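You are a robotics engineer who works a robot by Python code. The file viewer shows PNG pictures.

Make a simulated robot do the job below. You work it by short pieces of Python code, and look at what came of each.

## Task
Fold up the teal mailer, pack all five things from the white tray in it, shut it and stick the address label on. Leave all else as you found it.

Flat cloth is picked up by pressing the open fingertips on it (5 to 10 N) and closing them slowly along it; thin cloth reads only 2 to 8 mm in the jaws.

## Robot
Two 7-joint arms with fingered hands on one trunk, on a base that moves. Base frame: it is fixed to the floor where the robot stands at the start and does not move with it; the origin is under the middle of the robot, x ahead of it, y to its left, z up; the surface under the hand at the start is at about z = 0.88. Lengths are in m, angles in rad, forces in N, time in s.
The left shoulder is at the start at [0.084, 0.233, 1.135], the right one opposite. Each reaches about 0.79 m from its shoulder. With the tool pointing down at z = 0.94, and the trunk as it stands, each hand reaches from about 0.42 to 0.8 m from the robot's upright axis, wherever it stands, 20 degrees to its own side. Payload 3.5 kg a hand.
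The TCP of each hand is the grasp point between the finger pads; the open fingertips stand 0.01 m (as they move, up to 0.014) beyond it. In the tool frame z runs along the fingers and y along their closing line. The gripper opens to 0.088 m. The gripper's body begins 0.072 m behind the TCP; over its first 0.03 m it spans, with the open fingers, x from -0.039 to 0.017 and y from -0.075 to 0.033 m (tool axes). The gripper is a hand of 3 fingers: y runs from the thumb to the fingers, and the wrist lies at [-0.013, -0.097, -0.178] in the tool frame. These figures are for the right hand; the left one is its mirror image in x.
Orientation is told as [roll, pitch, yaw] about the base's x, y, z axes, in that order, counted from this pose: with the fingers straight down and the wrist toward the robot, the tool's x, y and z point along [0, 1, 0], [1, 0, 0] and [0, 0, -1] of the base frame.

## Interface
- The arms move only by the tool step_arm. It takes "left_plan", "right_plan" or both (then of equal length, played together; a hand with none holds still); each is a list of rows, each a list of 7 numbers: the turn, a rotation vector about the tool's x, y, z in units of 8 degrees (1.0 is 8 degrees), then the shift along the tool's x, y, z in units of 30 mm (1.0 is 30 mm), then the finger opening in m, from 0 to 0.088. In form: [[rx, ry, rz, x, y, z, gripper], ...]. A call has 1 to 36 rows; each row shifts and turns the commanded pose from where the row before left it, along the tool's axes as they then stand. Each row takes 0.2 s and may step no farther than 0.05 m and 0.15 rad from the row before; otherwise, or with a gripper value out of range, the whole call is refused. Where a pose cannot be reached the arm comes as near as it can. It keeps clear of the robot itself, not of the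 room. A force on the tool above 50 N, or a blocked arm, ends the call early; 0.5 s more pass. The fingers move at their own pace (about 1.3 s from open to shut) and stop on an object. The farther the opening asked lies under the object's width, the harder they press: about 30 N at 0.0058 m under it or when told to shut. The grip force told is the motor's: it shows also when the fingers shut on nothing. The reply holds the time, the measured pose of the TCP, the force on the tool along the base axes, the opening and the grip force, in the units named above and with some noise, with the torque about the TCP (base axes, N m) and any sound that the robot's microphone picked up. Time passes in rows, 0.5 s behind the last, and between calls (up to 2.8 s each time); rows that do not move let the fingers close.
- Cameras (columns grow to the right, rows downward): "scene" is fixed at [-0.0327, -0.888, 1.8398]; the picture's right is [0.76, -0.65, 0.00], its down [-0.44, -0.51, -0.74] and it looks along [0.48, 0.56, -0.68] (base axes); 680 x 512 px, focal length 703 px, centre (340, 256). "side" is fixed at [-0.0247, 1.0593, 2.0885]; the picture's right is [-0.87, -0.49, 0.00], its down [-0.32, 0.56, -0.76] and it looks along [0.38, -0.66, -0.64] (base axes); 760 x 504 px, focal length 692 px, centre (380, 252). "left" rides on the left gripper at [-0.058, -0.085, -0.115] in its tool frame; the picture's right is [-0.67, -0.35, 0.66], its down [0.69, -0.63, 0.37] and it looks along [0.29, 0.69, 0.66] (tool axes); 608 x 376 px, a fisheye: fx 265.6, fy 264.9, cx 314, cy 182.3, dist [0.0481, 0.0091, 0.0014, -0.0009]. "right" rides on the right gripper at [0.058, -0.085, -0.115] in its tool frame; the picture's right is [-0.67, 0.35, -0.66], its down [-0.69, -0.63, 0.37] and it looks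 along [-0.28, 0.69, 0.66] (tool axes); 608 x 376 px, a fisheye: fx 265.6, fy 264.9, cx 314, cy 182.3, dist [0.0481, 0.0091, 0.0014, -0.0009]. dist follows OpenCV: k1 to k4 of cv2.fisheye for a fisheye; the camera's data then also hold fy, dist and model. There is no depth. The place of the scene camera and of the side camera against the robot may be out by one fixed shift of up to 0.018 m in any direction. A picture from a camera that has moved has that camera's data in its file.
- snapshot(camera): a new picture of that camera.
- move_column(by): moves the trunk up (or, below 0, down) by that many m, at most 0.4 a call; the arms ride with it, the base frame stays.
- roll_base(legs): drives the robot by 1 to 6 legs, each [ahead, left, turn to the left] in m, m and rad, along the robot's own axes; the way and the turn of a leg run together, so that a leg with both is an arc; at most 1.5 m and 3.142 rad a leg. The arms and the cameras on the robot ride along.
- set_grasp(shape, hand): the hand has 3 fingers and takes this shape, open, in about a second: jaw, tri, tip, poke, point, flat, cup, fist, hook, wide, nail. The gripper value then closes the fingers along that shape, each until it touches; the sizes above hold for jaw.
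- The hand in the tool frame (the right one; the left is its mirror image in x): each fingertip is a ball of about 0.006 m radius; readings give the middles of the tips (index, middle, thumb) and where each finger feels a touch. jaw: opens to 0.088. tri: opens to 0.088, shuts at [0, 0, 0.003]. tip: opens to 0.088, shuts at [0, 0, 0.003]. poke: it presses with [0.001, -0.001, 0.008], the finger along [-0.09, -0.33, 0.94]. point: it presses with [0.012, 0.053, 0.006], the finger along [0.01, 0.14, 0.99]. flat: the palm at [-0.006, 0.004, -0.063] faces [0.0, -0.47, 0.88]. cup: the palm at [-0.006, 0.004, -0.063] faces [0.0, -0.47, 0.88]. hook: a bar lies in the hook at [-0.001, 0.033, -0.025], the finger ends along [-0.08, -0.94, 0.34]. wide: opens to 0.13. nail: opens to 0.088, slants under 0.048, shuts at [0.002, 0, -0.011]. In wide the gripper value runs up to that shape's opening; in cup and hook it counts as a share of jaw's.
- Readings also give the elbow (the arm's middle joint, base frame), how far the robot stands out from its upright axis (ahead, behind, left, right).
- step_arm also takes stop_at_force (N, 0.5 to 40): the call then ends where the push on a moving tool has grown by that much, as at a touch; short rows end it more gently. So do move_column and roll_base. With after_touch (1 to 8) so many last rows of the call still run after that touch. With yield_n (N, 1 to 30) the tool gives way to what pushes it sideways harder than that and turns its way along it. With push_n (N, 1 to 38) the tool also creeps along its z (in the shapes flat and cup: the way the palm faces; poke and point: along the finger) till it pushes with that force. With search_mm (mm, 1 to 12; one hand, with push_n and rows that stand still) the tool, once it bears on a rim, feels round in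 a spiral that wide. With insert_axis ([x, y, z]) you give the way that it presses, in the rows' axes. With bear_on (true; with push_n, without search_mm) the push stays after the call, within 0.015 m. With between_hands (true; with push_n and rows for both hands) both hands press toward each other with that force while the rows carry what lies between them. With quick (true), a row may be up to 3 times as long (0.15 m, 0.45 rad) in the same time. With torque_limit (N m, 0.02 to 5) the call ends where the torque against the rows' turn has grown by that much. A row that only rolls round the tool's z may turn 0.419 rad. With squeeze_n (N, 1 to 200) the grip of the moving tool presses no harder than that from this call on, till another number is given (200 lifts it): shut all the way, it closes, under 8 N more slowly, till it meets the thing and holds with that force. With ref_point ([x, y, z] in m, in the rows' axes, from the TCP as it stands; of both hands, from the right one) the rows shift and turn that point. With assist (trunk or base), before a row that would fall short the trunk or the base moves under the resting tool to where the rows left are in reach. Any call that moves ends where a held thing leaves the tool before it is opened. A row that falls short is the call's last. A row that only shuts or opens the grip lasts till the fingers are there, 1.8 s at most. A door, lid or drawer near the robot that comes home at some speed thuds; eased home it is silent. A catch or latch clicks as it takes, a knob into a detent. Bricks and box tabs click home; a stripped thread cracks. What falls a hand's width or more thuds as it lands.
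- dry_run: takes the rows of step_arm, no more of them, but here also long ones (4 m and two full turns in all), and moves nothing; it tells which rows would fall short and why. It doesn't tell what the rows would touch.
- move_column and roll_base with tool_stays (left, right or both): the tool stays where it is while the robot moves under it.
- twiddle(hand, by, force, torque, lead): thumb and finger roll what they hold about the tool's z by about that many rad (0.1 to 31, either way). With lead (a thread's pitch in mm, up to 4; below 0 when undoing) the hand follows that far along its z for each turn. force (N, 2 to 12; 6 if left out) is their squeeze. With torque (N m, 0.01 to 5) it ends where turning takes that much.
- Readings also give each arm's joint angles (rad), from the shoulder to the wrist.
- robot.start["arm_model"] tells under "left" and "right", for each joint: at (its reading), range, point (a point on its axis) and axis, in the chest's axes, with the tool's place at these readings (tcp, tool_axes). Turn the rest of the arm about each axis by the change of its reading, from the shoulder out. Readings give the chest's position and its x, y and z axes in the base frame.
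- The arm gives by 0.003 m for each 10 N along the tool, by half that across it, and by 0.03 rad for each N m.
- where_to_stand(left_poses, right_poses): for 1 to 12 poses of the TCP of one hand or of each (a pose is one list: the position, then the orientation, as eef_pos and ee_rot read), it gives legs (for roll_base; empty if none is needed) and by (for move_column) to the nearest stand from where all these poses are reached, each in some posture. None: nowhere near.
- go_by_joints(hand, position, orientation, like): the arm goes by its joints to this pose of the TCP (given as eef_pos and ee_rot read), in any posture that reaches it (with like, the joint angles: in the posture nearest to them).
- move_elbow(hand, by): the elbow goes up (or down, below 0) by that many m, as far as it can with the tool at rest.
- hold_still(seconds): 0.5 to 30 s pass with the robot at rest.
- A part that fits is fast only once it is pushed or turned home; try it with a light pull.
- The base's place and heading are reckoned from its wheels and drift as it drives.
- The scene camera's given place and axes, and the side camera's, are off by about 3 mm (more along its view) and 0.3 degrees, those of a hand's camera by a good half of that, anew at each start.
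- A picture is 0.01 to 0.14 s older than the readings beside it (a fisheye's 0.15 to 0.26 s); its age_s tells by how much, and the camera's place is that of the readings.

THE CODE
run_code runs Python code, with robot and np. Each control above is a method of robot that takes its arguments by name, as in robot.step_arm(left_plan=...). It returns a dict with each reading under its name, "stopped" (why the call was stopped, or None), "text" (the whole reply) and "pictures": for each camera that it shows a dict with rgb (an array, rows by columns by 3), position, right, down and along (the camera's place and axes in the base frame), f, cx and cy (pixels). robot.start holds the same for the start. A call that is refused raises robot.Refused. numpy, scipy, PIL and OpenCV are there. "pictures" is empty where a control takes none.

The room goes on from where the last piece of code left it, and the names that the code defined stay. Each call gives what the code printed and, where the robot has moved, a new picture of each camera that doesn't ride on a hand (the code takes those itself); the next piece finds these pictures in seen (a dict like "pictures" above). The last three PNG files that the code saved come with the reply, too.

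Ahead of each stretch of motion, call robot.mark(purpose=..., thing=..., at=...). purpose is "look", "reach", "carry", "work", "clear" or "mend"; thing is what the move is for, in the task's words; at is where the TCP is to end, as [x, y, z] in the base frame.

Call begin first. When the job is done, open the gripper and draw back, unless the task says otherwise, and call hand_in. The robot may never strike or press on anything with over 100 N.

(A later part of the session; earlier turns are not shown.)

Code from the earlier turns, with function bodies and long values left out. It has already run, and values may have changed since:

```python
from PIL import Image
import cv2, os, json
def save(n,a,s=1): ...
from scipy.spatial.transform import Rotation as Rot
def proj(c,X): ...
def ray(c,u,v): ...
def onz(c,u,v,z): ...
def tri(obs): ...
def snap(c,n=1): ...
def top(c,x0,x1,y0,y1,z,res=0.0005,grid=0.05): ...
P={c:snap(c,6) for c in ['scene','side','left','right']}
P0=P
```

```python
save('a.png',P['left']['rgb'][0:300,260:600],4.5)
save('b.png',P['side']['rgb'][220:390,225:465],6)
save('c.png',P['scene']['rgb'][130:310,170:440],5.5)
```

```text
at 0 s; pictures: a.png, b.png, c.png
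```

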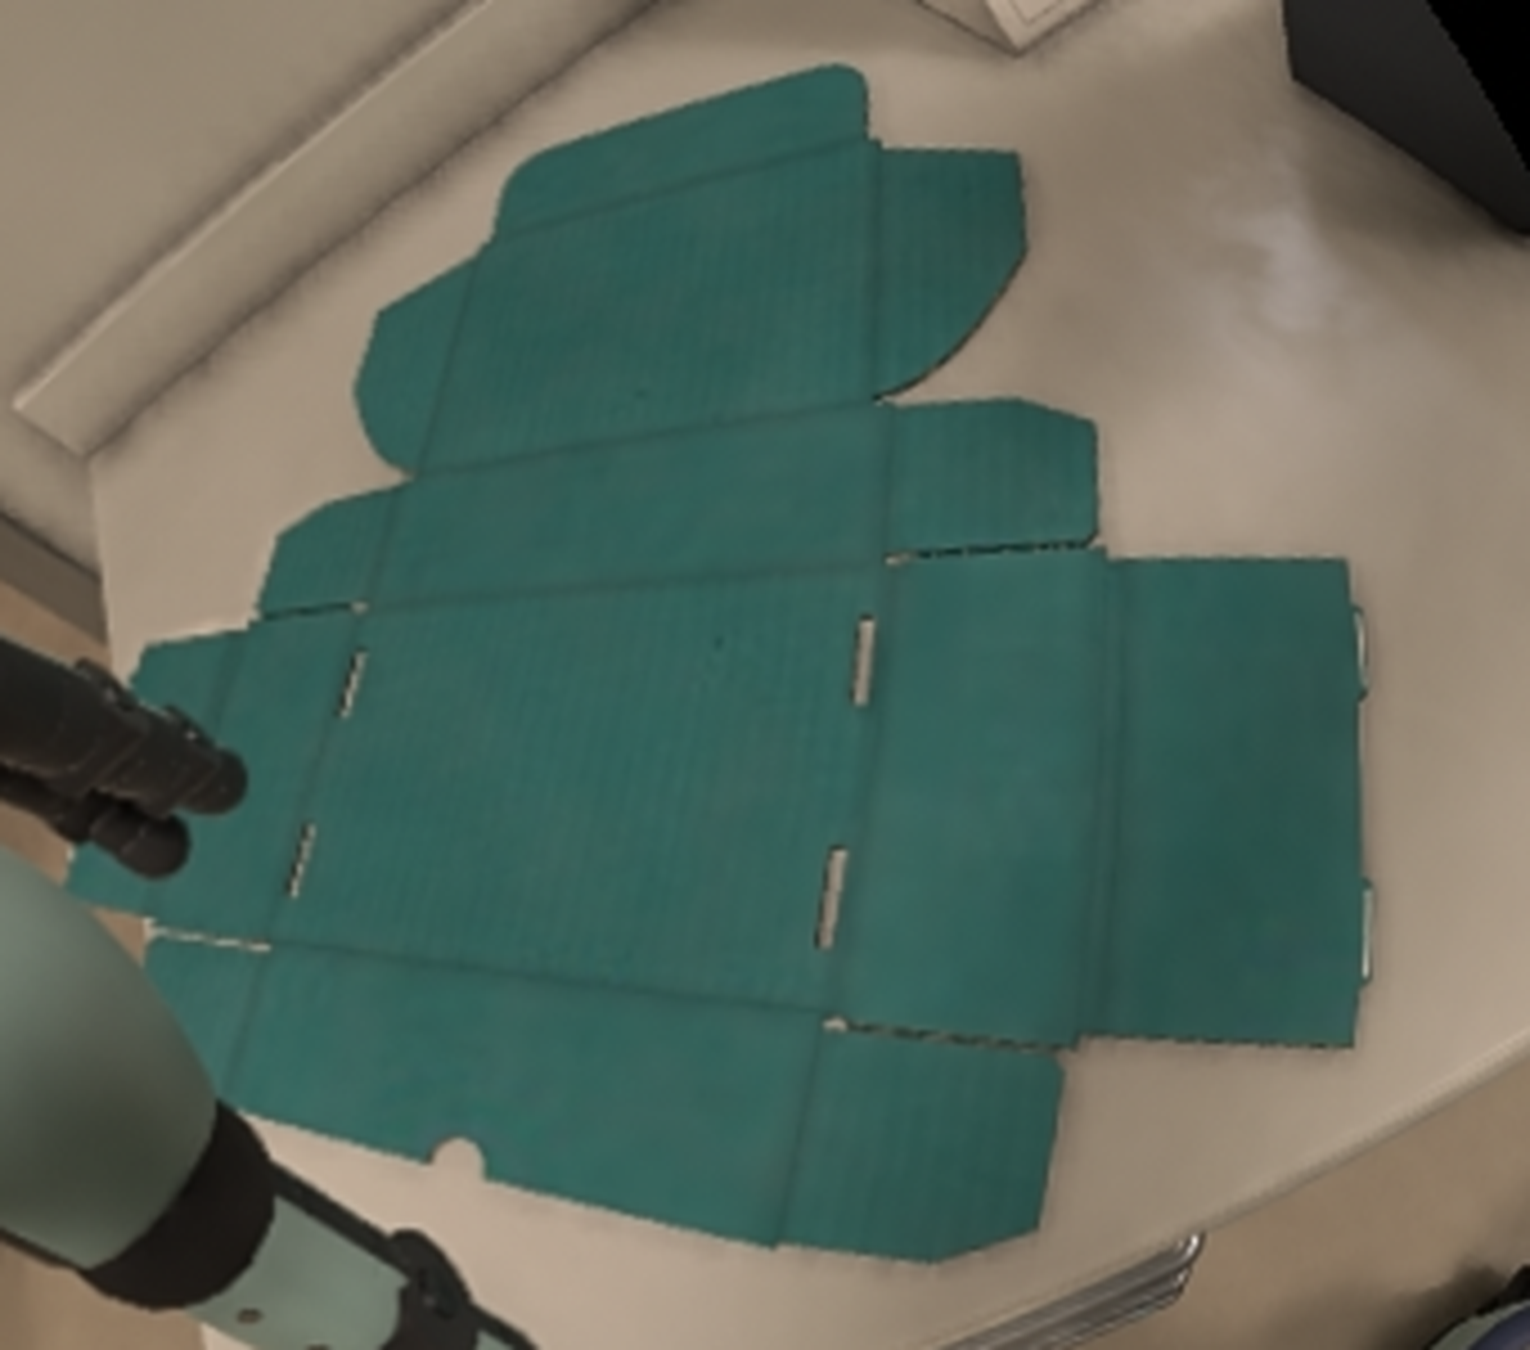

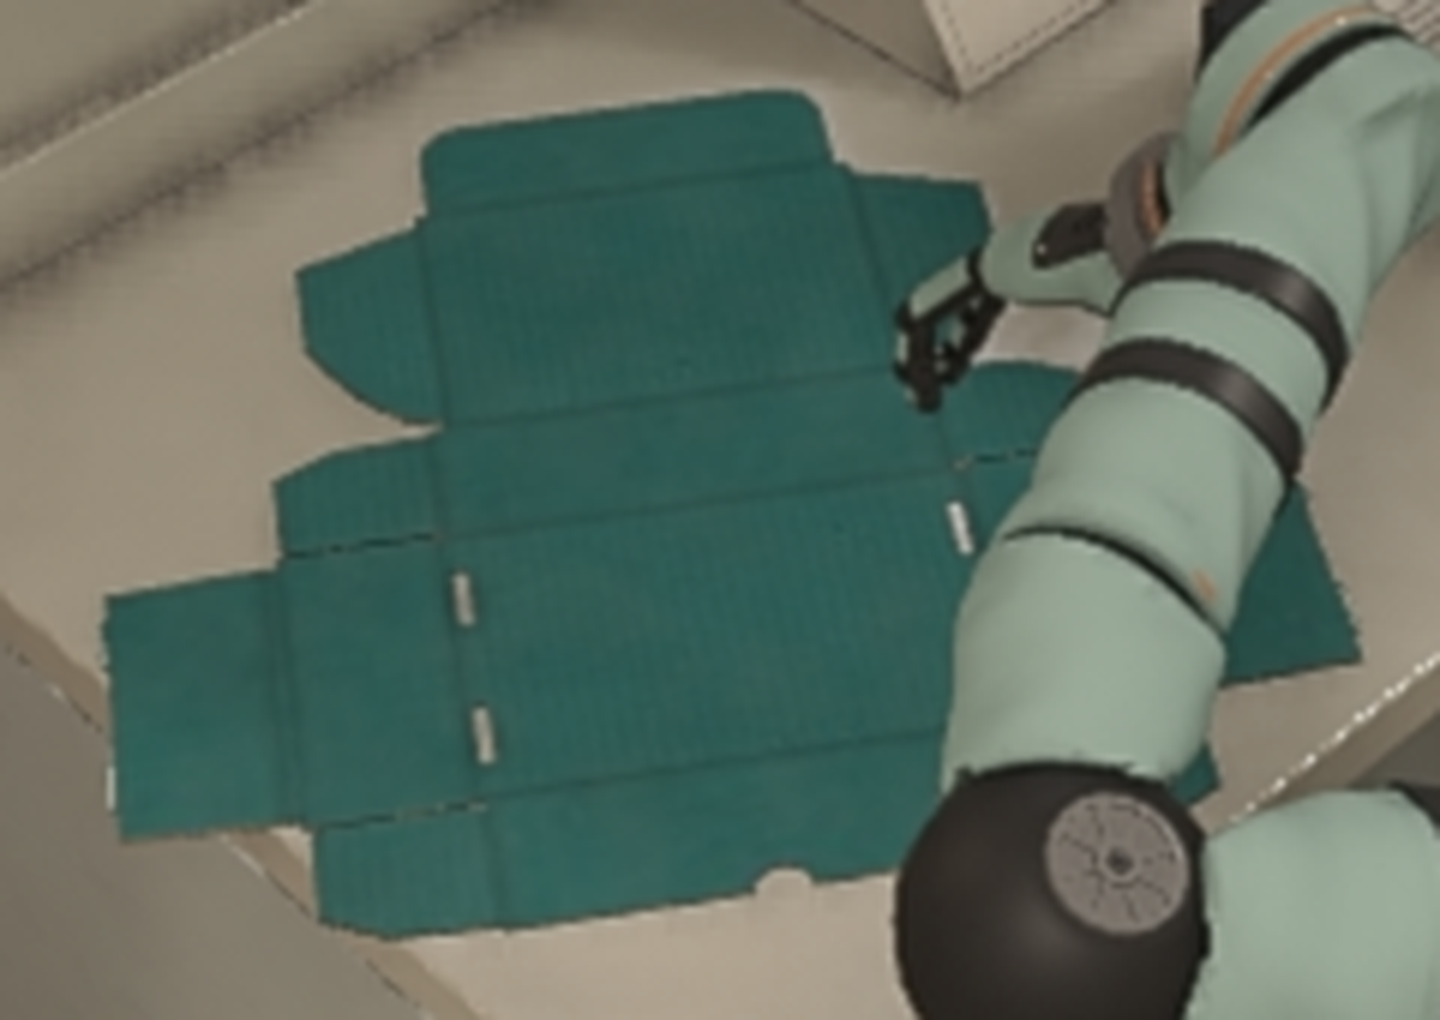

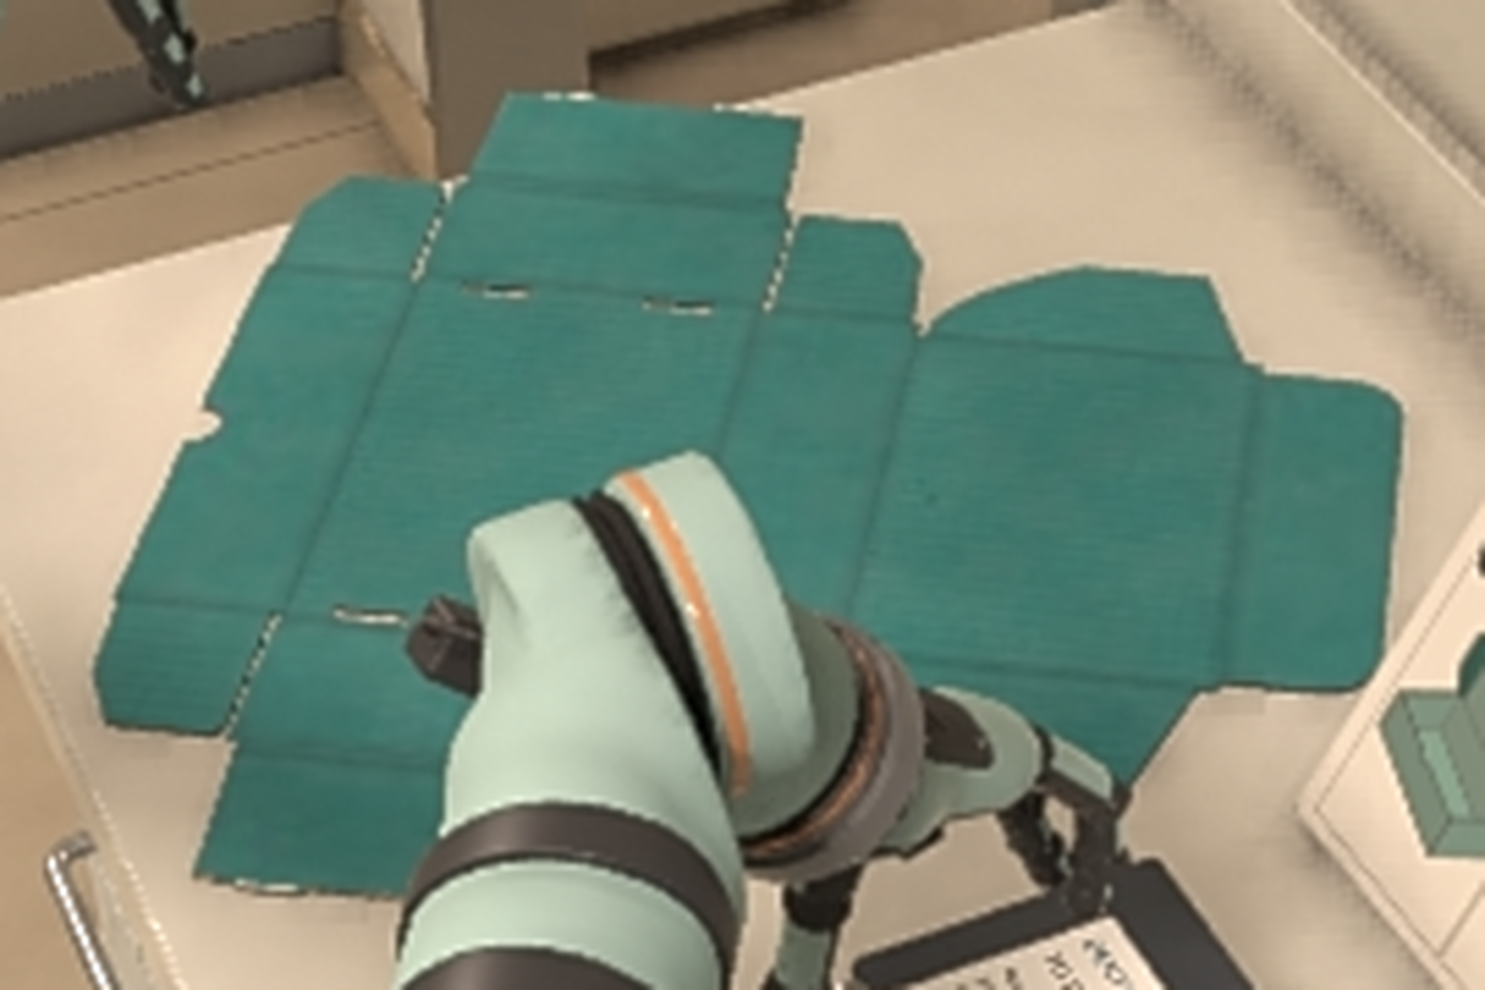

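```python
R0=np.array([[0,1,0],[1,0,0],[0,0,-1.]]).T
def rotm(rpy): return Rot.from_euler('xyz',rpy).as_matrix()@R0
def rpy_of(R): return Rot.from_matrix(R@R0.T).as_euler('xyz')
S=robot.snapshot(camera='scene')
def pose(h,s=None):
    s=s or S
    return np.array(s[h+'_eef_pos']),rotm(s[h+'_ee_rot'])
def tips(h,s=None):
    s=s or S
    p,R=pose(h,s); return p+np.array(s[h+'_fingertips'])@R.T
def zoom(c,u0,v0,u1,v1,s,pts=None,lines=None):
    a=c['rgb'][v0:v1,u0:u1]
    im=cv2.resize(np.ascontiguousarray(a),None,fx=s,fy=s,interpolation=cv2.INTER_CUBIC)
    f=lambda X:(proj(c,X)-[u0,v0]+0.5)*s-0.5
    if pts is not None:
        for q in f(np.array(pts)): cv2.circle(im,(int(round(q[0])),int(round(q[1]))),3,(255,0,0),-1)
    if lines is not None:
        for L in lines:
            L=np.array(L); Q=np.concatenate([np.linspace(L[i],L[i+1],8) for i in range(len(L)-1)])
            cv2.polylines(im,[np.round(f(Q)).astype(np.int32)],False,(255,255,0),1)
    return im
T=np.vstack([tips('left'),tips('right')])
print(T, proj(P['scene'],T), proj(P['side'],T))
save('a.png',np.hstack([zoom(P['scene'],140,110,220,180,10,T),zoom(P['scene'],300,260,380,330,10,T)]))
save('b.png',np.hstack([zoom(P['side'],360,240,440,310,10,T),zoom(P['side'],460,140,540,210,10,T)]))
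save('c.png',np.vstack([zoom(P['left'],220,110,420,340,4,T[:3]),zoom(P['right'],220,110,420,340,4,T[3:])]))
```

```text
Traceback (most recent call last):
  File "code5", line 23, in <module>
    T=np.vstack([tips('left'),tips('right')])
                 ~~~~^^^^^^^^
  File "code5", line 11, in tips
    p,R=pose(h,s); return p+np.array(s[h+'_fingertips'])@R.T
        ~~~~^^^^^
  File "code5", line 8, in pose
    return np.array(s[h+'_eef_pos']),rotm(s[h+'_ee_rot'])
                    ~^^^^^^^^^^^^^^
KeyError: 'left_eef_pos'
at 0 s; pictures: none, as the robot has not moved
```

```python
print(S.keys(), S['text'])
S=robot.start
T=np.vstack([tips('left'),tips('right')])
print(T, proj(P['scene'],T), proj(P['side'],T))
save('a.png',np.hstack([zoom(P['scene'],140,110,220,180,10,T),zoom(P['scene'],300,260,380,330,10,T)]))
save('b.png',np.hstack([zoom(P['side'],360,240,440,310,10,T),zoom(P['side'],460,140,540,210,10,T)]))
save('c.png',np.hstack([zoom(P['left'],220,110,420,340,4,T[:3]),zoom(P['right'],220,110,420,340,4,T[3:])]))
```

```text
dict_keys(['stopped', 'text', 'taken', 'pictures']) taken
[[ 0.50920285  0.1277485   1.0892515 ]
 [ 0.51118865  0.14175049  1.0890495 ]
 [ 0.41009915  0.1325494   1.0904506 ]
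 [ 0.49580392 -0.32899461  1.06666231]
 [ 0.49597274 -0.34319315  1.06573332]
 [ 0.39629853 -0.3338984   1.0683506 ]] [[206.77941878 145.68041043]
 [203.66158957 142.26468963]
 [159.37477348 163.87551392]
 [362.8099503  286.80212429]
 [369.07242404 292.14141516]
 [315.01341103 319.05701351]] [[377.81890886 285.89655854]
 [373.70040163 289.59796263]
 [418.52422033 303.08246558]
 [470.51157881 188.58838023]
 [472.65643449 186.11832199]
 [507.69224599 198.27571492]]
at 0 s; pictures: a.png, b.png, c.png
```

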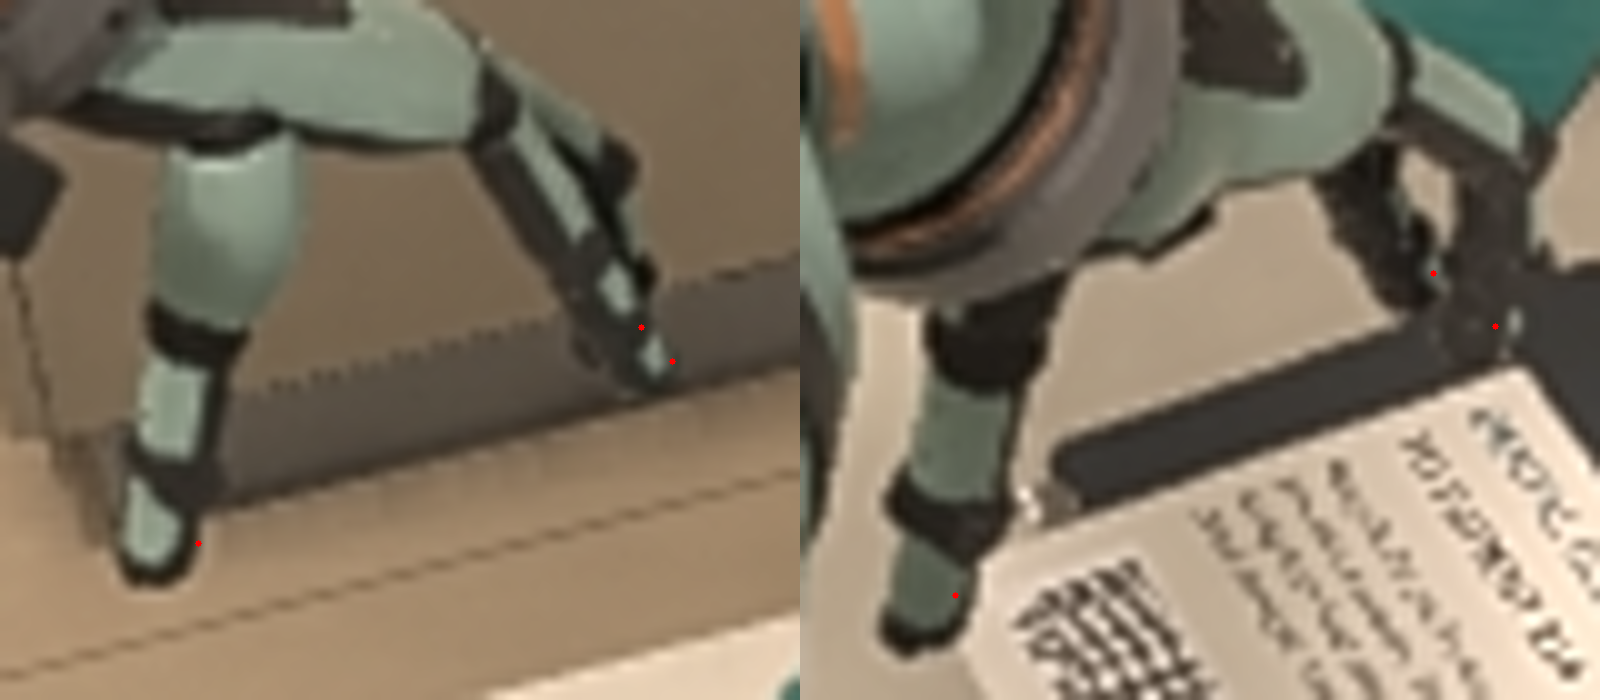

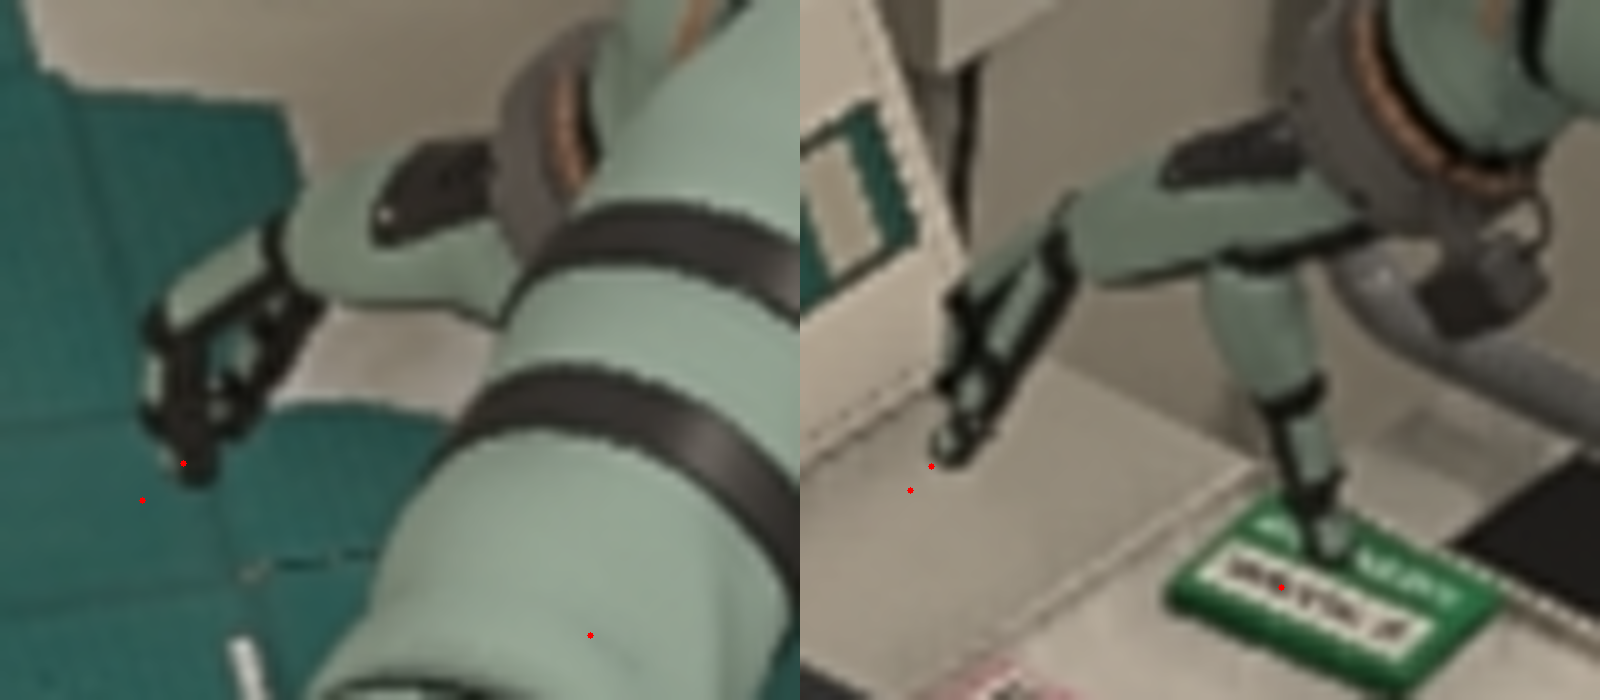

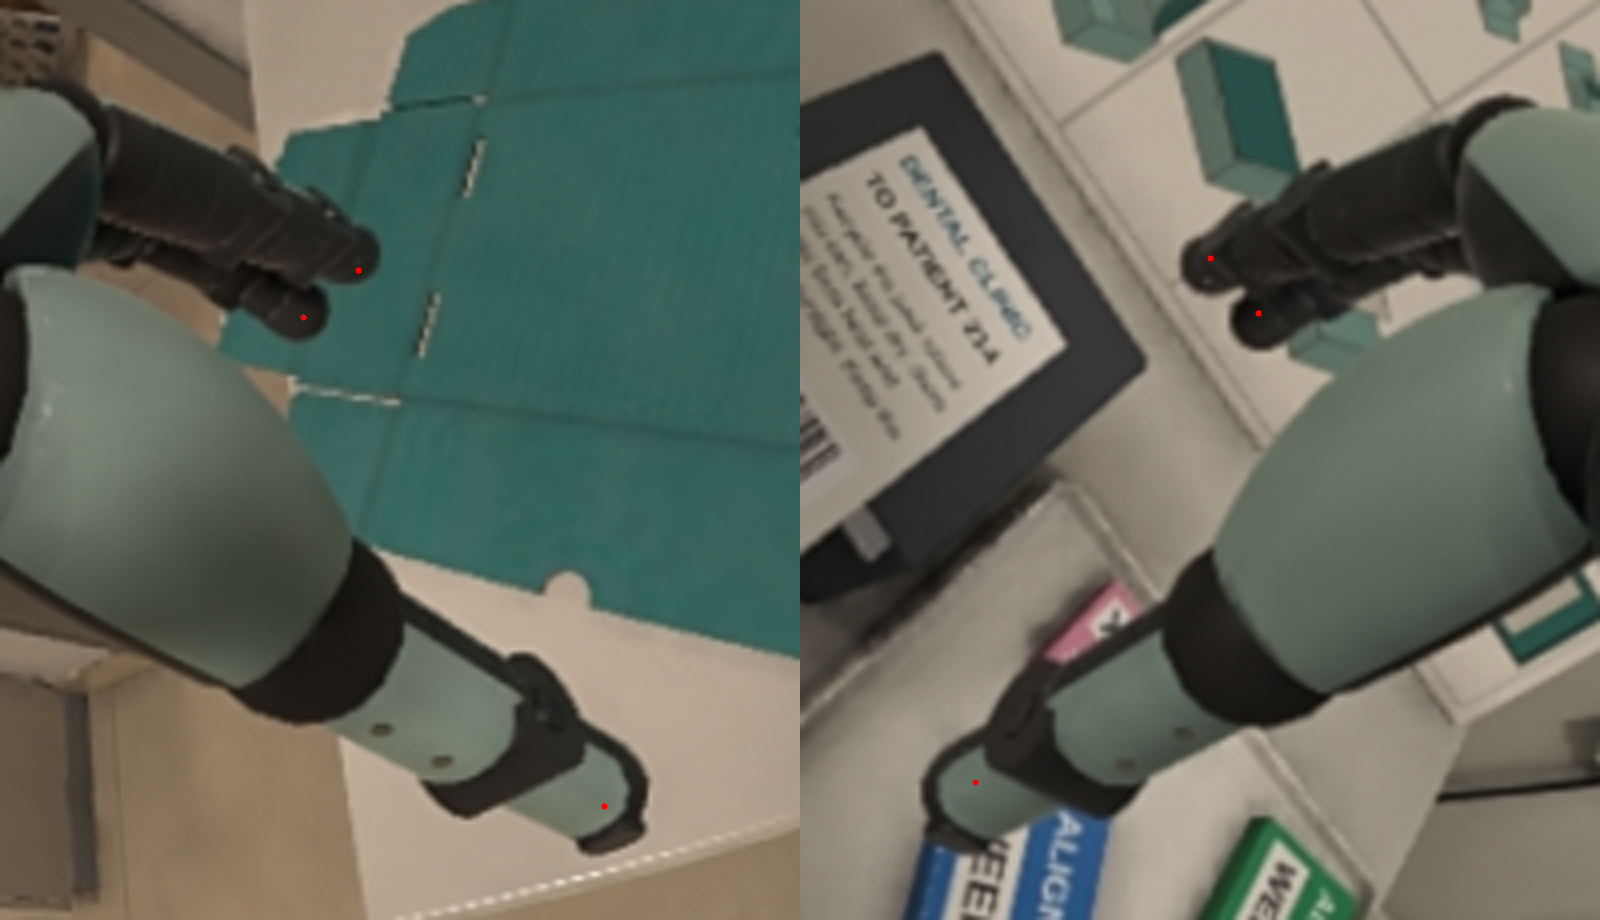

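```python
from scipy.optimize import least_squares
cv_={'left':(260,0,4.5),'side':(225,220,6),'scene':(170,130,5.5),'right':(0,0,2)}
def px(c,X,Y):
    u0,v0,s=cv_[c]; return (u0+(X+.5)/s-.5, v0+(Y+.5)/s-.5)
O={
'slotLB':dict(left=(352,684),side=(462,599),scene=(677,306)),
'slotLF':dict(left=(302,860),side=(485,735),scene=(496,291)),
'slotRB':dict(left=(863,661),side=(959,527),right=(184,61)),
'slotRF':dict(left=(832,896),scene=(368,615),right=(90,41)),
'notch':dict(left=(459,1135),side=(786,867),scene=(222,423)),
'innLB':dict(left=(147,648),side=(106,597),scene=(803,118)),
'innLF':dict(left=(65,886),side=(119,841),scene=(507,93)),
'innRF':dict(left=(1355,1046),side=(1362,660),scene=(193,877)),
'innRB':dict(left=(1347,560),right=(165,224)),
'flapL':dict(left=(378,312),side=(295,271),scene=(1211,277)),
'flapR':dict(left=(1018,152),side=(979,183),right=(437,180)),
'junL':dict(left=(414,477),side=(441,428),scene=(923,335)),
'junR':dict(left=(882,401),right=(311,94)),
'spot':dict(left=(642,394),side=(683,362),scene=(932,496)),
'lidL':dict(side=(416,215),scene=(1262,365)),
'lidR':dict(left=(880,139),side=(848,161)),
'earLB':dict(left=(278,535),side=(273,483),scene=(899,224)),
'earLF':dict(side=(321,920),scene=(350,176)),
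'earRF':dict(left=(1039,1226),scene=(104,723)),
'board':dict(left=(1018,55),side=(962,98),scene=(1297,808),right=(506,203)),
}
FT=[('scene',2,155.35,164.55),('scene',0,204.35,145.75),('scene',5,312.05,320.75),('scene',3,359.5,287.35),('scene',4,366.75,292.75),
('side',1,378.55,285.75),('side',3,474.75,184.25),('side',5,512.25,193.35),
('left',0,307.6,173.6),('left',1,294.1,187.9),('left',2,369.6,308.9),('right',3,322.6,176.1),('right',4,334.6,189.6),('right',5,262.6,306.4)]
cams=['scene','side','left','right']
def adj(c,d):
    q=dict(c); R=Rot.from_rotvec(d[3:6]).as_matrix()
    q['position']=np.array(c['position'])+d[:3]
    for k in ['right','down','along']: q[k]=R@np.array(c[k])
    return q
names=list(O)
X0=np.array([tri([(P[c],*px(c,*O[n][c])) for c in O[n]])[0] for n in names])
def res(p):
    sh=p[24:27]; r=[]
    C={c:adj(P[c],p[6*i:6*i+6]+(np.r_[sh,0,0,0] if i<2 else 0)) for i,c in enumerate(cams)}
    X=p[27:].reshape(-1,3)
    for n,x in zip(names,X):
        for c in O[n]: r+=list((proj(C[c],x)-px(c,*O[n][c]))/0.5)
    for c,i,u,v in FT: r+=list((proj(C[c],T[i])-[u,v])/(0.7 if c in('scene','side') else 1.5))
    for i in range(4):
        r+=list(p[6*i:6*i+3]/(0.004 if i<2 else 0.002)); r+=list(p[6*i+3:6*i+6]/(0.005 if i<2 else 0.004))
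    r+=list(sh/0.012)
    zz=X[:4,2]; r+=list((zz-zz.mean())/0.0003)
    return np.array(r)
sol=least_squares(res,np.r_[np.zeros(27),X0.ravel()],loss='soft_l1')
p=sol.x; np.set_printoptions(precision=4,suppress=True,linewidth=150)
print(p[:24].reshape(4,6),p[24:27],np.sqrt(np.mean(sol.fun**2)))
XB=dict(zip(names,p[27:].reshape(-1,3)))
for n in names: print(n,XB[n])
```

```text
[[ 0.0002 -0.0004 -0.0011  0.0014 -0.0025 -0.0039]
 [ 0.0001  0.0007  0.0006  0.0049 -0.004   0.0003]
 [-0.001   0.0008 -0.0006 -0.0032  0.004  -0.0002]
 [ 0.0004  0.0003  0.0013  0.0047  0.0022  0.0026]] [ 0.003   0.0032 -0.0054] 0.6258945398275184
slotLB [0.7254 0.1444 0.8828]
slotLF [0.6758 0.2011 0.8828]
slotRB [0.5707 0.0116 0.8829]
slotRF [0.5218 0.0677 0.8828]
notch [0.5427 0.2018 0.883 ]
innLB [0.85   0.2147 0.8831]
innLF [0.7666 0.3126 0.8827]
innRF [ 0.3959 -0.0036  0.8815]
innRB [ 0.481  -0.1024  0.8836]
flapL [0.9035 0.016  0.8826]
flapR [ 0.6693 -0.1824  0.8839]
junL [0.7905 0.0663 0.8812]
junR [ 0.6359 -0.064   0.8842]
spot [ 0.7227 -0.0175  0.8837]
lidL [ 0.8777 -0.0409  0.8833]
lidR [ 0.7291 -0.1673  0.8828]
earLB [0.8312 0.1286 0.8834]
earLF [0.6767 0.3073 0.8832]
earRF [0.4152 0.0828 0.8825]
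board [ 0.7069 -0.2317  0.884 ]
at 0 s; pictures: none, as the robot has not moved
```

```python
BA=p.copy()
DFIX={c:BA[6*i:6*i+6]+np.r_[BA[24:27],0,0,0] for i,c in enumerate(['scene','side'])}
DH={}
for i,c in [(2,'left'),(3,'right')]:
    Rc=np.array([P0[c][k] for k in ['right','down','along']]).T
    DH[c]=np.r_[Rc.T@BA[6*i:6*i+3],Rc.T@BA[6*i+3:6*i+6]]
def cal(n,c):
    if n in DFIX: return adj(c,DFIX[n])
    Rc=np.array([c[k] for k in ['right','down','along']]).T
    return adj(c,np.r_[Rc@DH[n][:3],Rc@DH[n][3:]])
def look(n,k=3): return cal(n,snap(n,k))
C0={c:cal(c,P0[c]) for c in cams}
ctr=np.mean([XB[n] for n in names[:4]],0)
eu=(XB['innRF']+XB['innRB']-XB['innLF']-XB['innLB']); eu[2]=0; eu/=np.linalg.norm(eu)
ev=np.cross([0,0,1],eu)
print(ctr,eu,ev,np.degrees(np.arctan2(ev[1],ev[0])))
for n in names: print(n,(XB[n]-ctr)@eu,(XB[n]-ctr)@ev)
def topf(c,o,eu,ev,u0,u1,v0,v1,z,res=0.0004,grid=0.02):
    us=np.arange(u0,u1,res); vs=np.arange(v1,v0,-res)
    V,U=np.meshgrid(vs,us,indexing='ij')
    X=np.array([o[0],o[1],z])+U[...,None]*eu+V[...,None]*ev
    uv=proj(c,X).astype(np.float32)
    im=cv2.remap(np.ascontiguousarray(c['rgb']),uv[...,0],uv[...,1],cv2.INTER_CUBIC)
    if grid:
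        ov=im.copy()
        for x in np.arange(np.ceil(v0/grid)*grid,v1,grid):
            r=int(round((v1-x)/res)); cv2.line(ov,(0,r),(im.shape[1],r),(255,255,0),1)
            for q in (im,ov): cv2.putText(q,'%d'%round(x*1000),(2,r-2),0,0.4,(255,0,0),1)
        for y in np.arange(np.ceil(u0/grid)*grid,u1,grid):
            r=int(round((y-u0)/res)); cv2.line(ov,(r,0),(r,im.shape[0]),(255,255,0),1)
            for q in (im,ov): cv2.putText(q,'%d'%round(y*1000),(r+2,12),0,0.4,(255,0,0),1)
        im=cv2.addWeighted(im,0.8,ov,0.2,0)
    return im
def stretch(im,g=2.2,o=60): return np.clip((im.astype(float)-o)*g+o+30,0,255).astype(np.uint8)
for c,n in [('left','a'),('scene','b'),('side','c')]:
    save(n+'.png',topf(C0[c],ctr,eu,ev,-0.28,0.28,-0.16,0.36,0.883))
```

```text
[0.6234 0.1062 0.8828] [-0.7596 -0.6504  0.    ] [ 0.6504 -0.7596  0.    ] -49.426047759692885
slotLB -0.10228050530364241 0.03729748246657534
slotLF -0.10152872475989166 -0.03802680254490585
slotRB 0.10156003822043322 0.0375525627143348
slotRF 0.10224919184310093 -0.036823242636004394
notch -0.0008337661772071462 -0.12512713001108455
innLB -0.24262997007532844 0.06494572367786859
innLF -0.2429496445464165 -0.0636823794480227
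innRF 0.24421566080808393 -0.06460939501522055
innRB 0.24387439198432218 0.06587273924506638
flapL -0.15404623006202442 0.25064968373519186
flapR 0.15284588004069197 0.24901768221524842
junL -0.10090343814333418 0.13901101680675412
junR 0.1012940616652976 0.13740374834957947
spot 0.005105065321967633 0.15851677865840502
lidL -0.09742503564030686 0.27712430287032225
lidR 0.09762834962597164 0.27650441109276813
earLB -0.1723345117961553 0.11809328187350178
earLF -0.17123423755606107 -0.11812171459932387
earRF 0.17338603322305535 -0.11766288097497156
board 0.15643049223814462 0.3109724229388516
at 0 s; pictures: a.png, b.png, c.png
```

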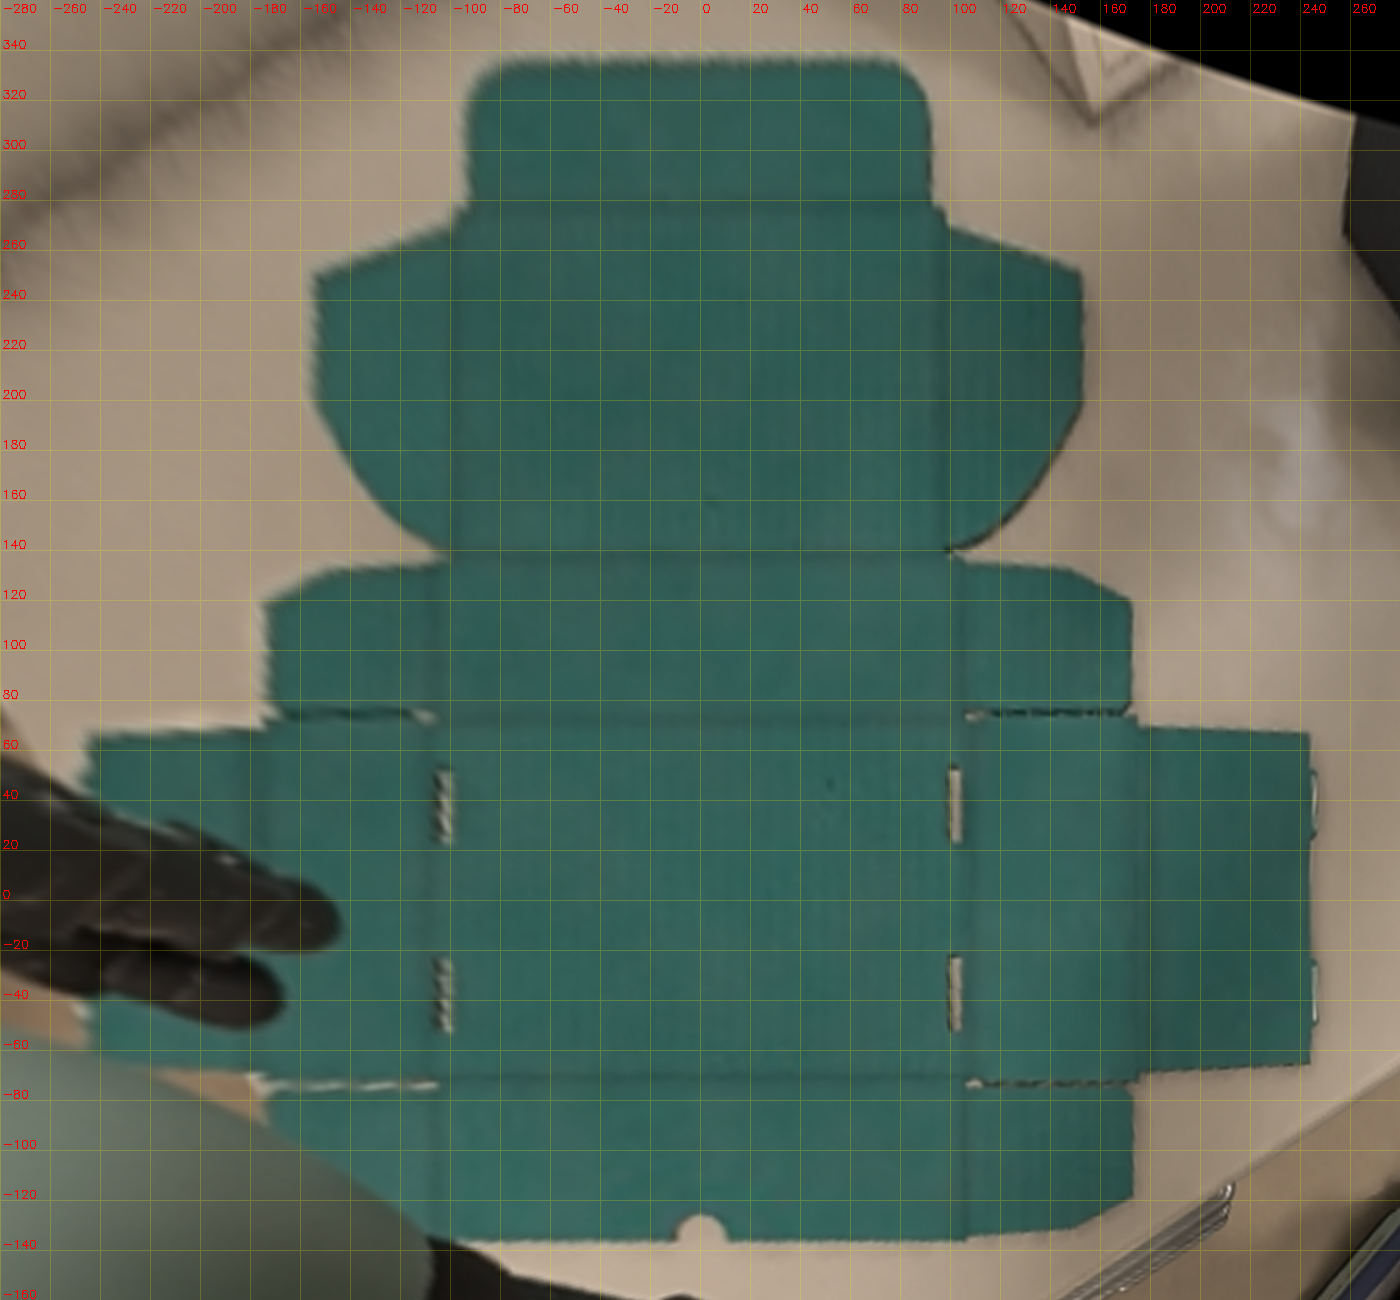

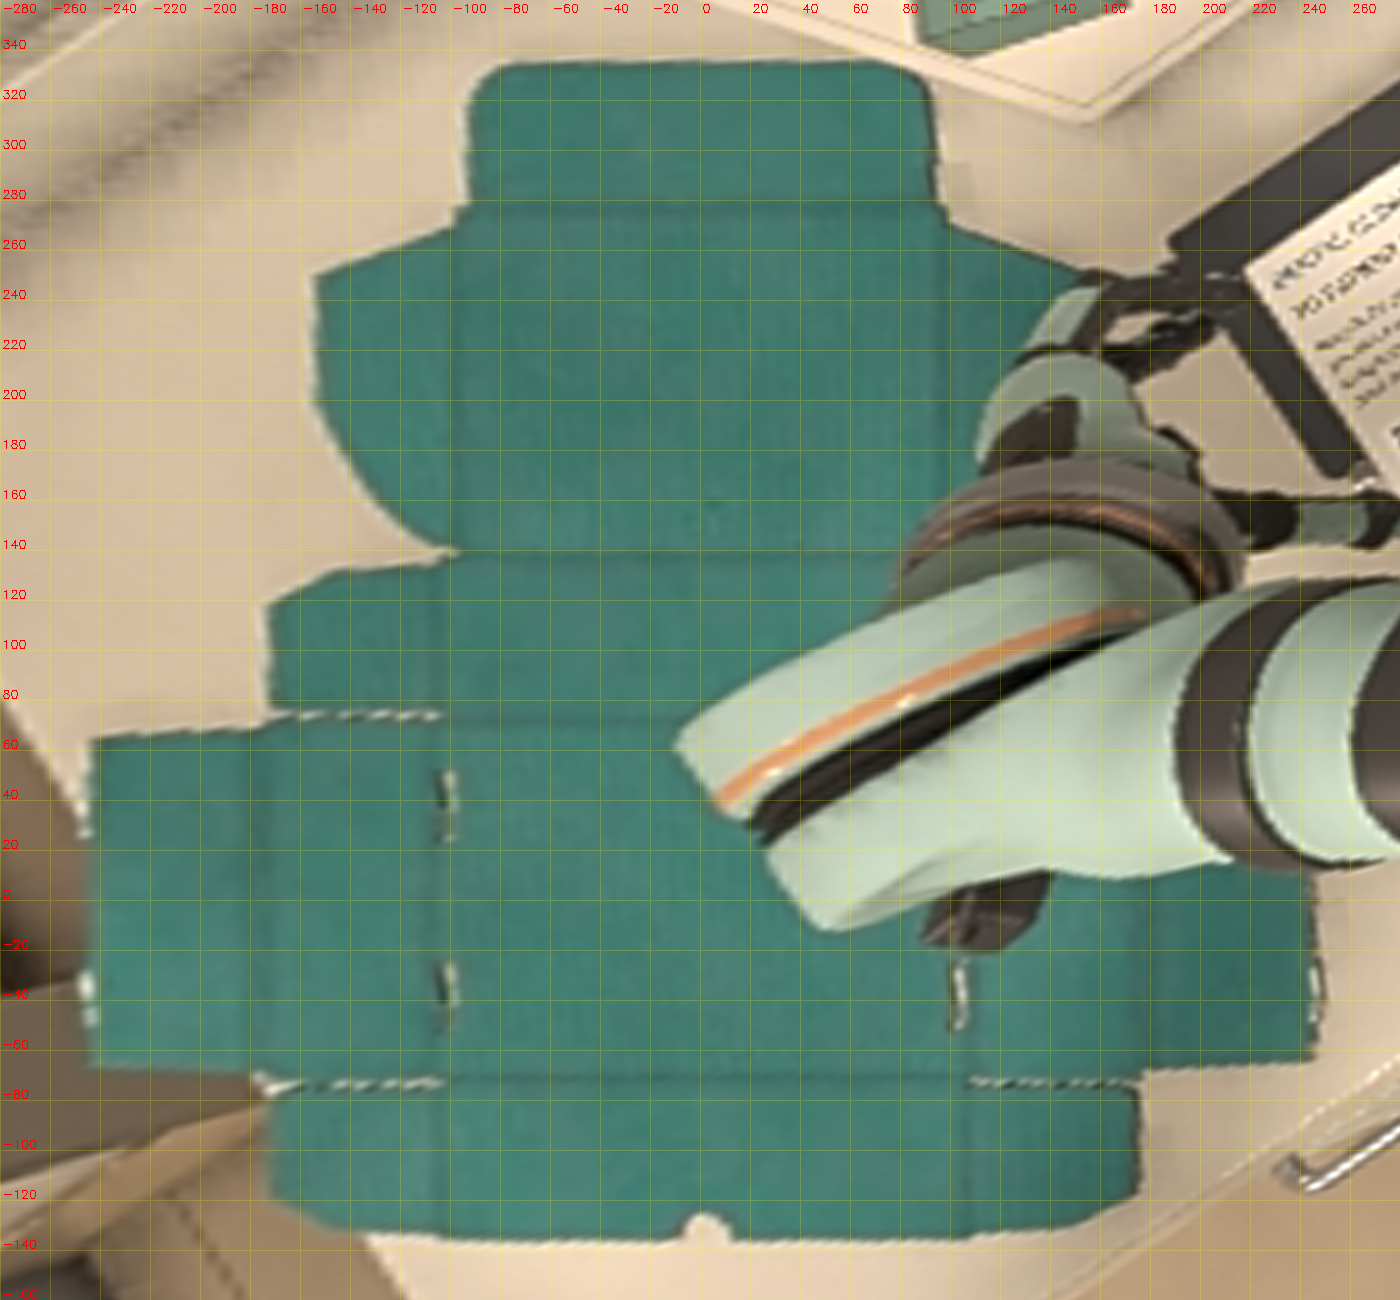

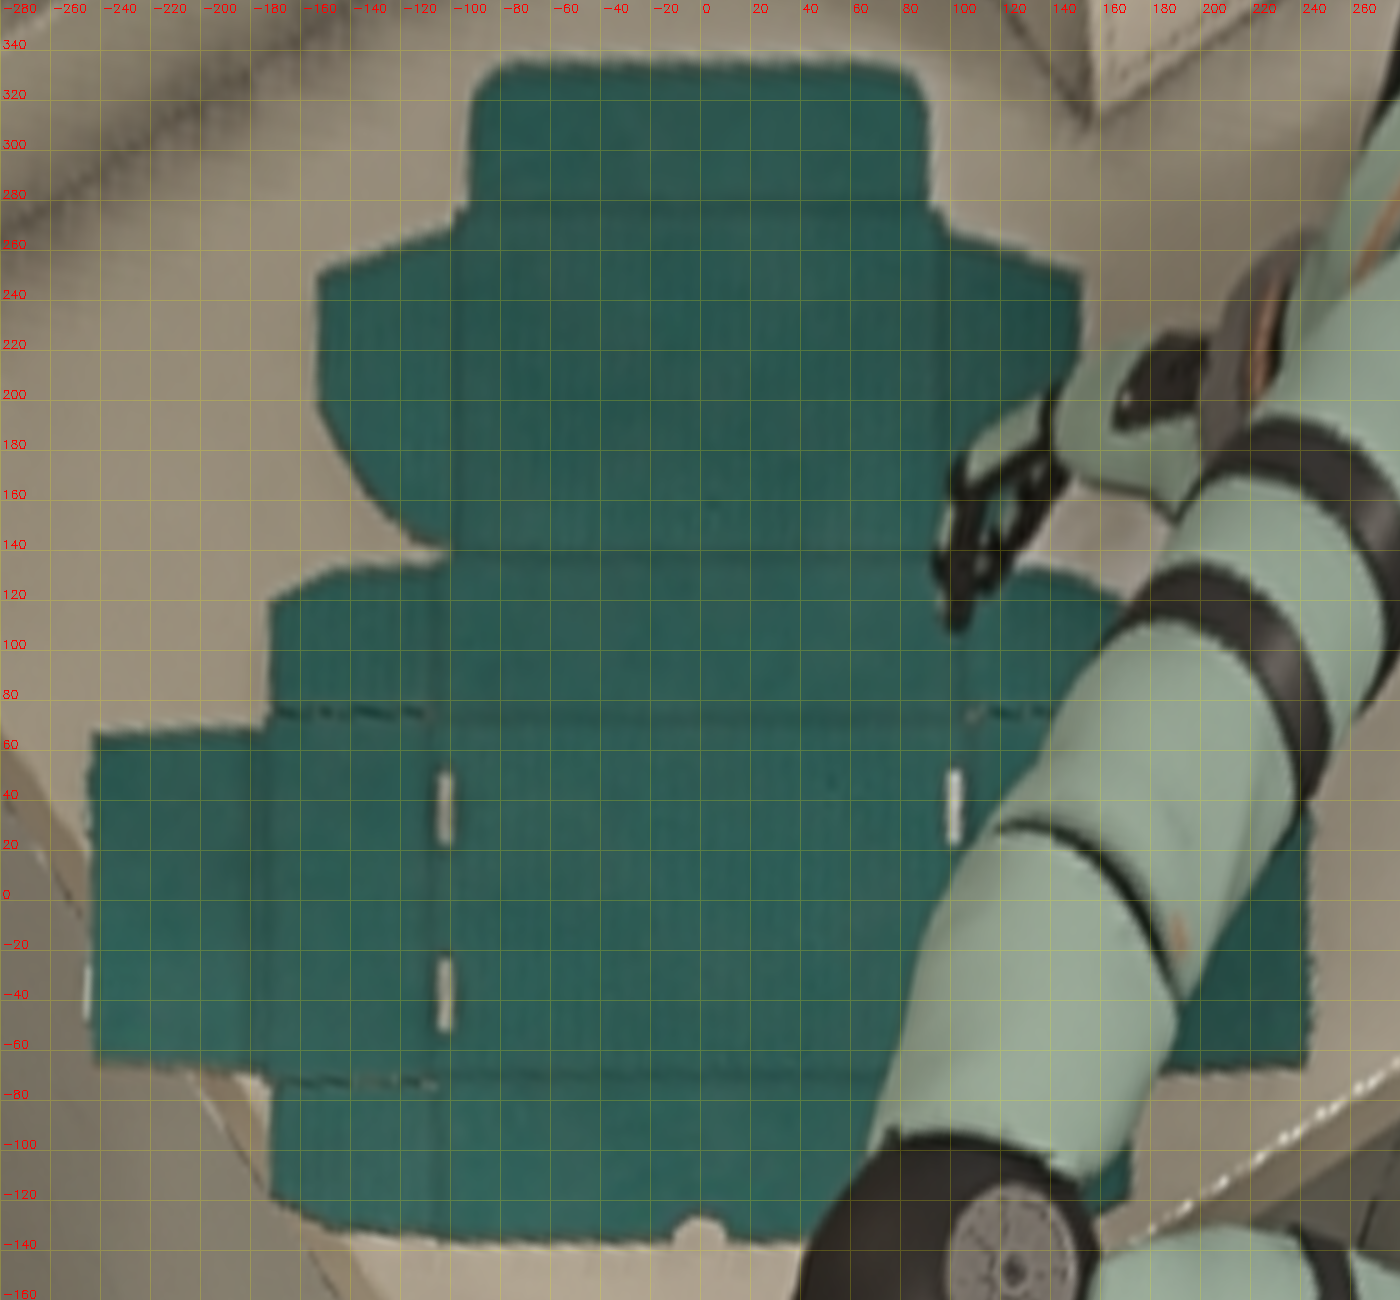

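```python
AM=robot.start['arm_model']
def fk(h,q):
    m=AM[h]; R=np.eye(3); t=np.zeros(3); pts=[]; axs=[]
    for a,pt,q0,qi in zip(m['axis'],m['point'],m['at'],q):
        a=np.array(a)/np.linalg.norm(a); pt=np.array(pt)
        pts.append(R@pt+t); axs.append(R@a)
        Ri=Rot.from_rotvec(a*(qi-q0)).as_matrix()
        t=t+R@(pt-Ri@pt); R=R@Ri
    return R@np.array(m['tcp'])+t, R@np.array(m['tool_axes']).T, np.array(pts), np.array(axs)
def ik(h,p,R,q0,it=60):
    q=np.array(q0,float); lo,hi=np.array(AM[h]['range']).T
    for _ in range(it):
        pp,RR,pts,axs=fk(h,q)
        e=np.r_[p-pp,0.2*Rot.from_matrix(R@RR.T).as_rotvec()]
        if np.linalg.norm(e)<3e-4: break
        J=np.vstack([np.cross(axs,pp-pts).T,0.2*axs.T])
        mid=(lo+hi)/2; w=1-np.clip(np.abs(q-mid)/((hi-lo)/2),0,1)**6*0.97
        Jw=J*w
        dq=w*(Jw.T@np.linalg.solve(Jw@Jw.T+4e-4*np.eye(6),e))
        n=np.abs(dq).max()
        if n>0.3: dq*=0.3/n
        q=np.clip(q+dq,lo+0.03,hi-0.03)
    return q,np.linalg.norm(e)
for h in ['left','right']:
    _,_,pts,_=fk(h,AM[h]['at']); print(np.linalg.norm(pts[3]-pts[1]),np.linalg.norm(pts[5]-pts[3]))
# table corner and edges
for c,uv in [('scene',(148.5,191.5)),('left',(313,342))]: print(c,onz(C0[c],*uv,0.88))
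save('a.png',topf(C0['scene'],np.array([0.47,0.345,0]),np.array([-0.27,-0.963,0]),np.array([0.963,-0.27,0]),-0.1,1.1,-0.1,0.65,0.88,res=0.0008,grid=0.05))
save('b.png',zoom(C0['side'],440,300,760,504,5))
save('c.png',np.hstack([zoom(C0['scene'],300,270,430,390,7),zoom(C0['right'],150,110,320,278,5)]))
```

```text
0.3025643072141855 0.2872972502478922
0.3025219000337001 0.28730341104832013
scene [0.4704 0.3391 0.88  ]
left [0.4727 0.3453 0.88  ]
at 0 s; pictures: a.png, b.png, c.png
```

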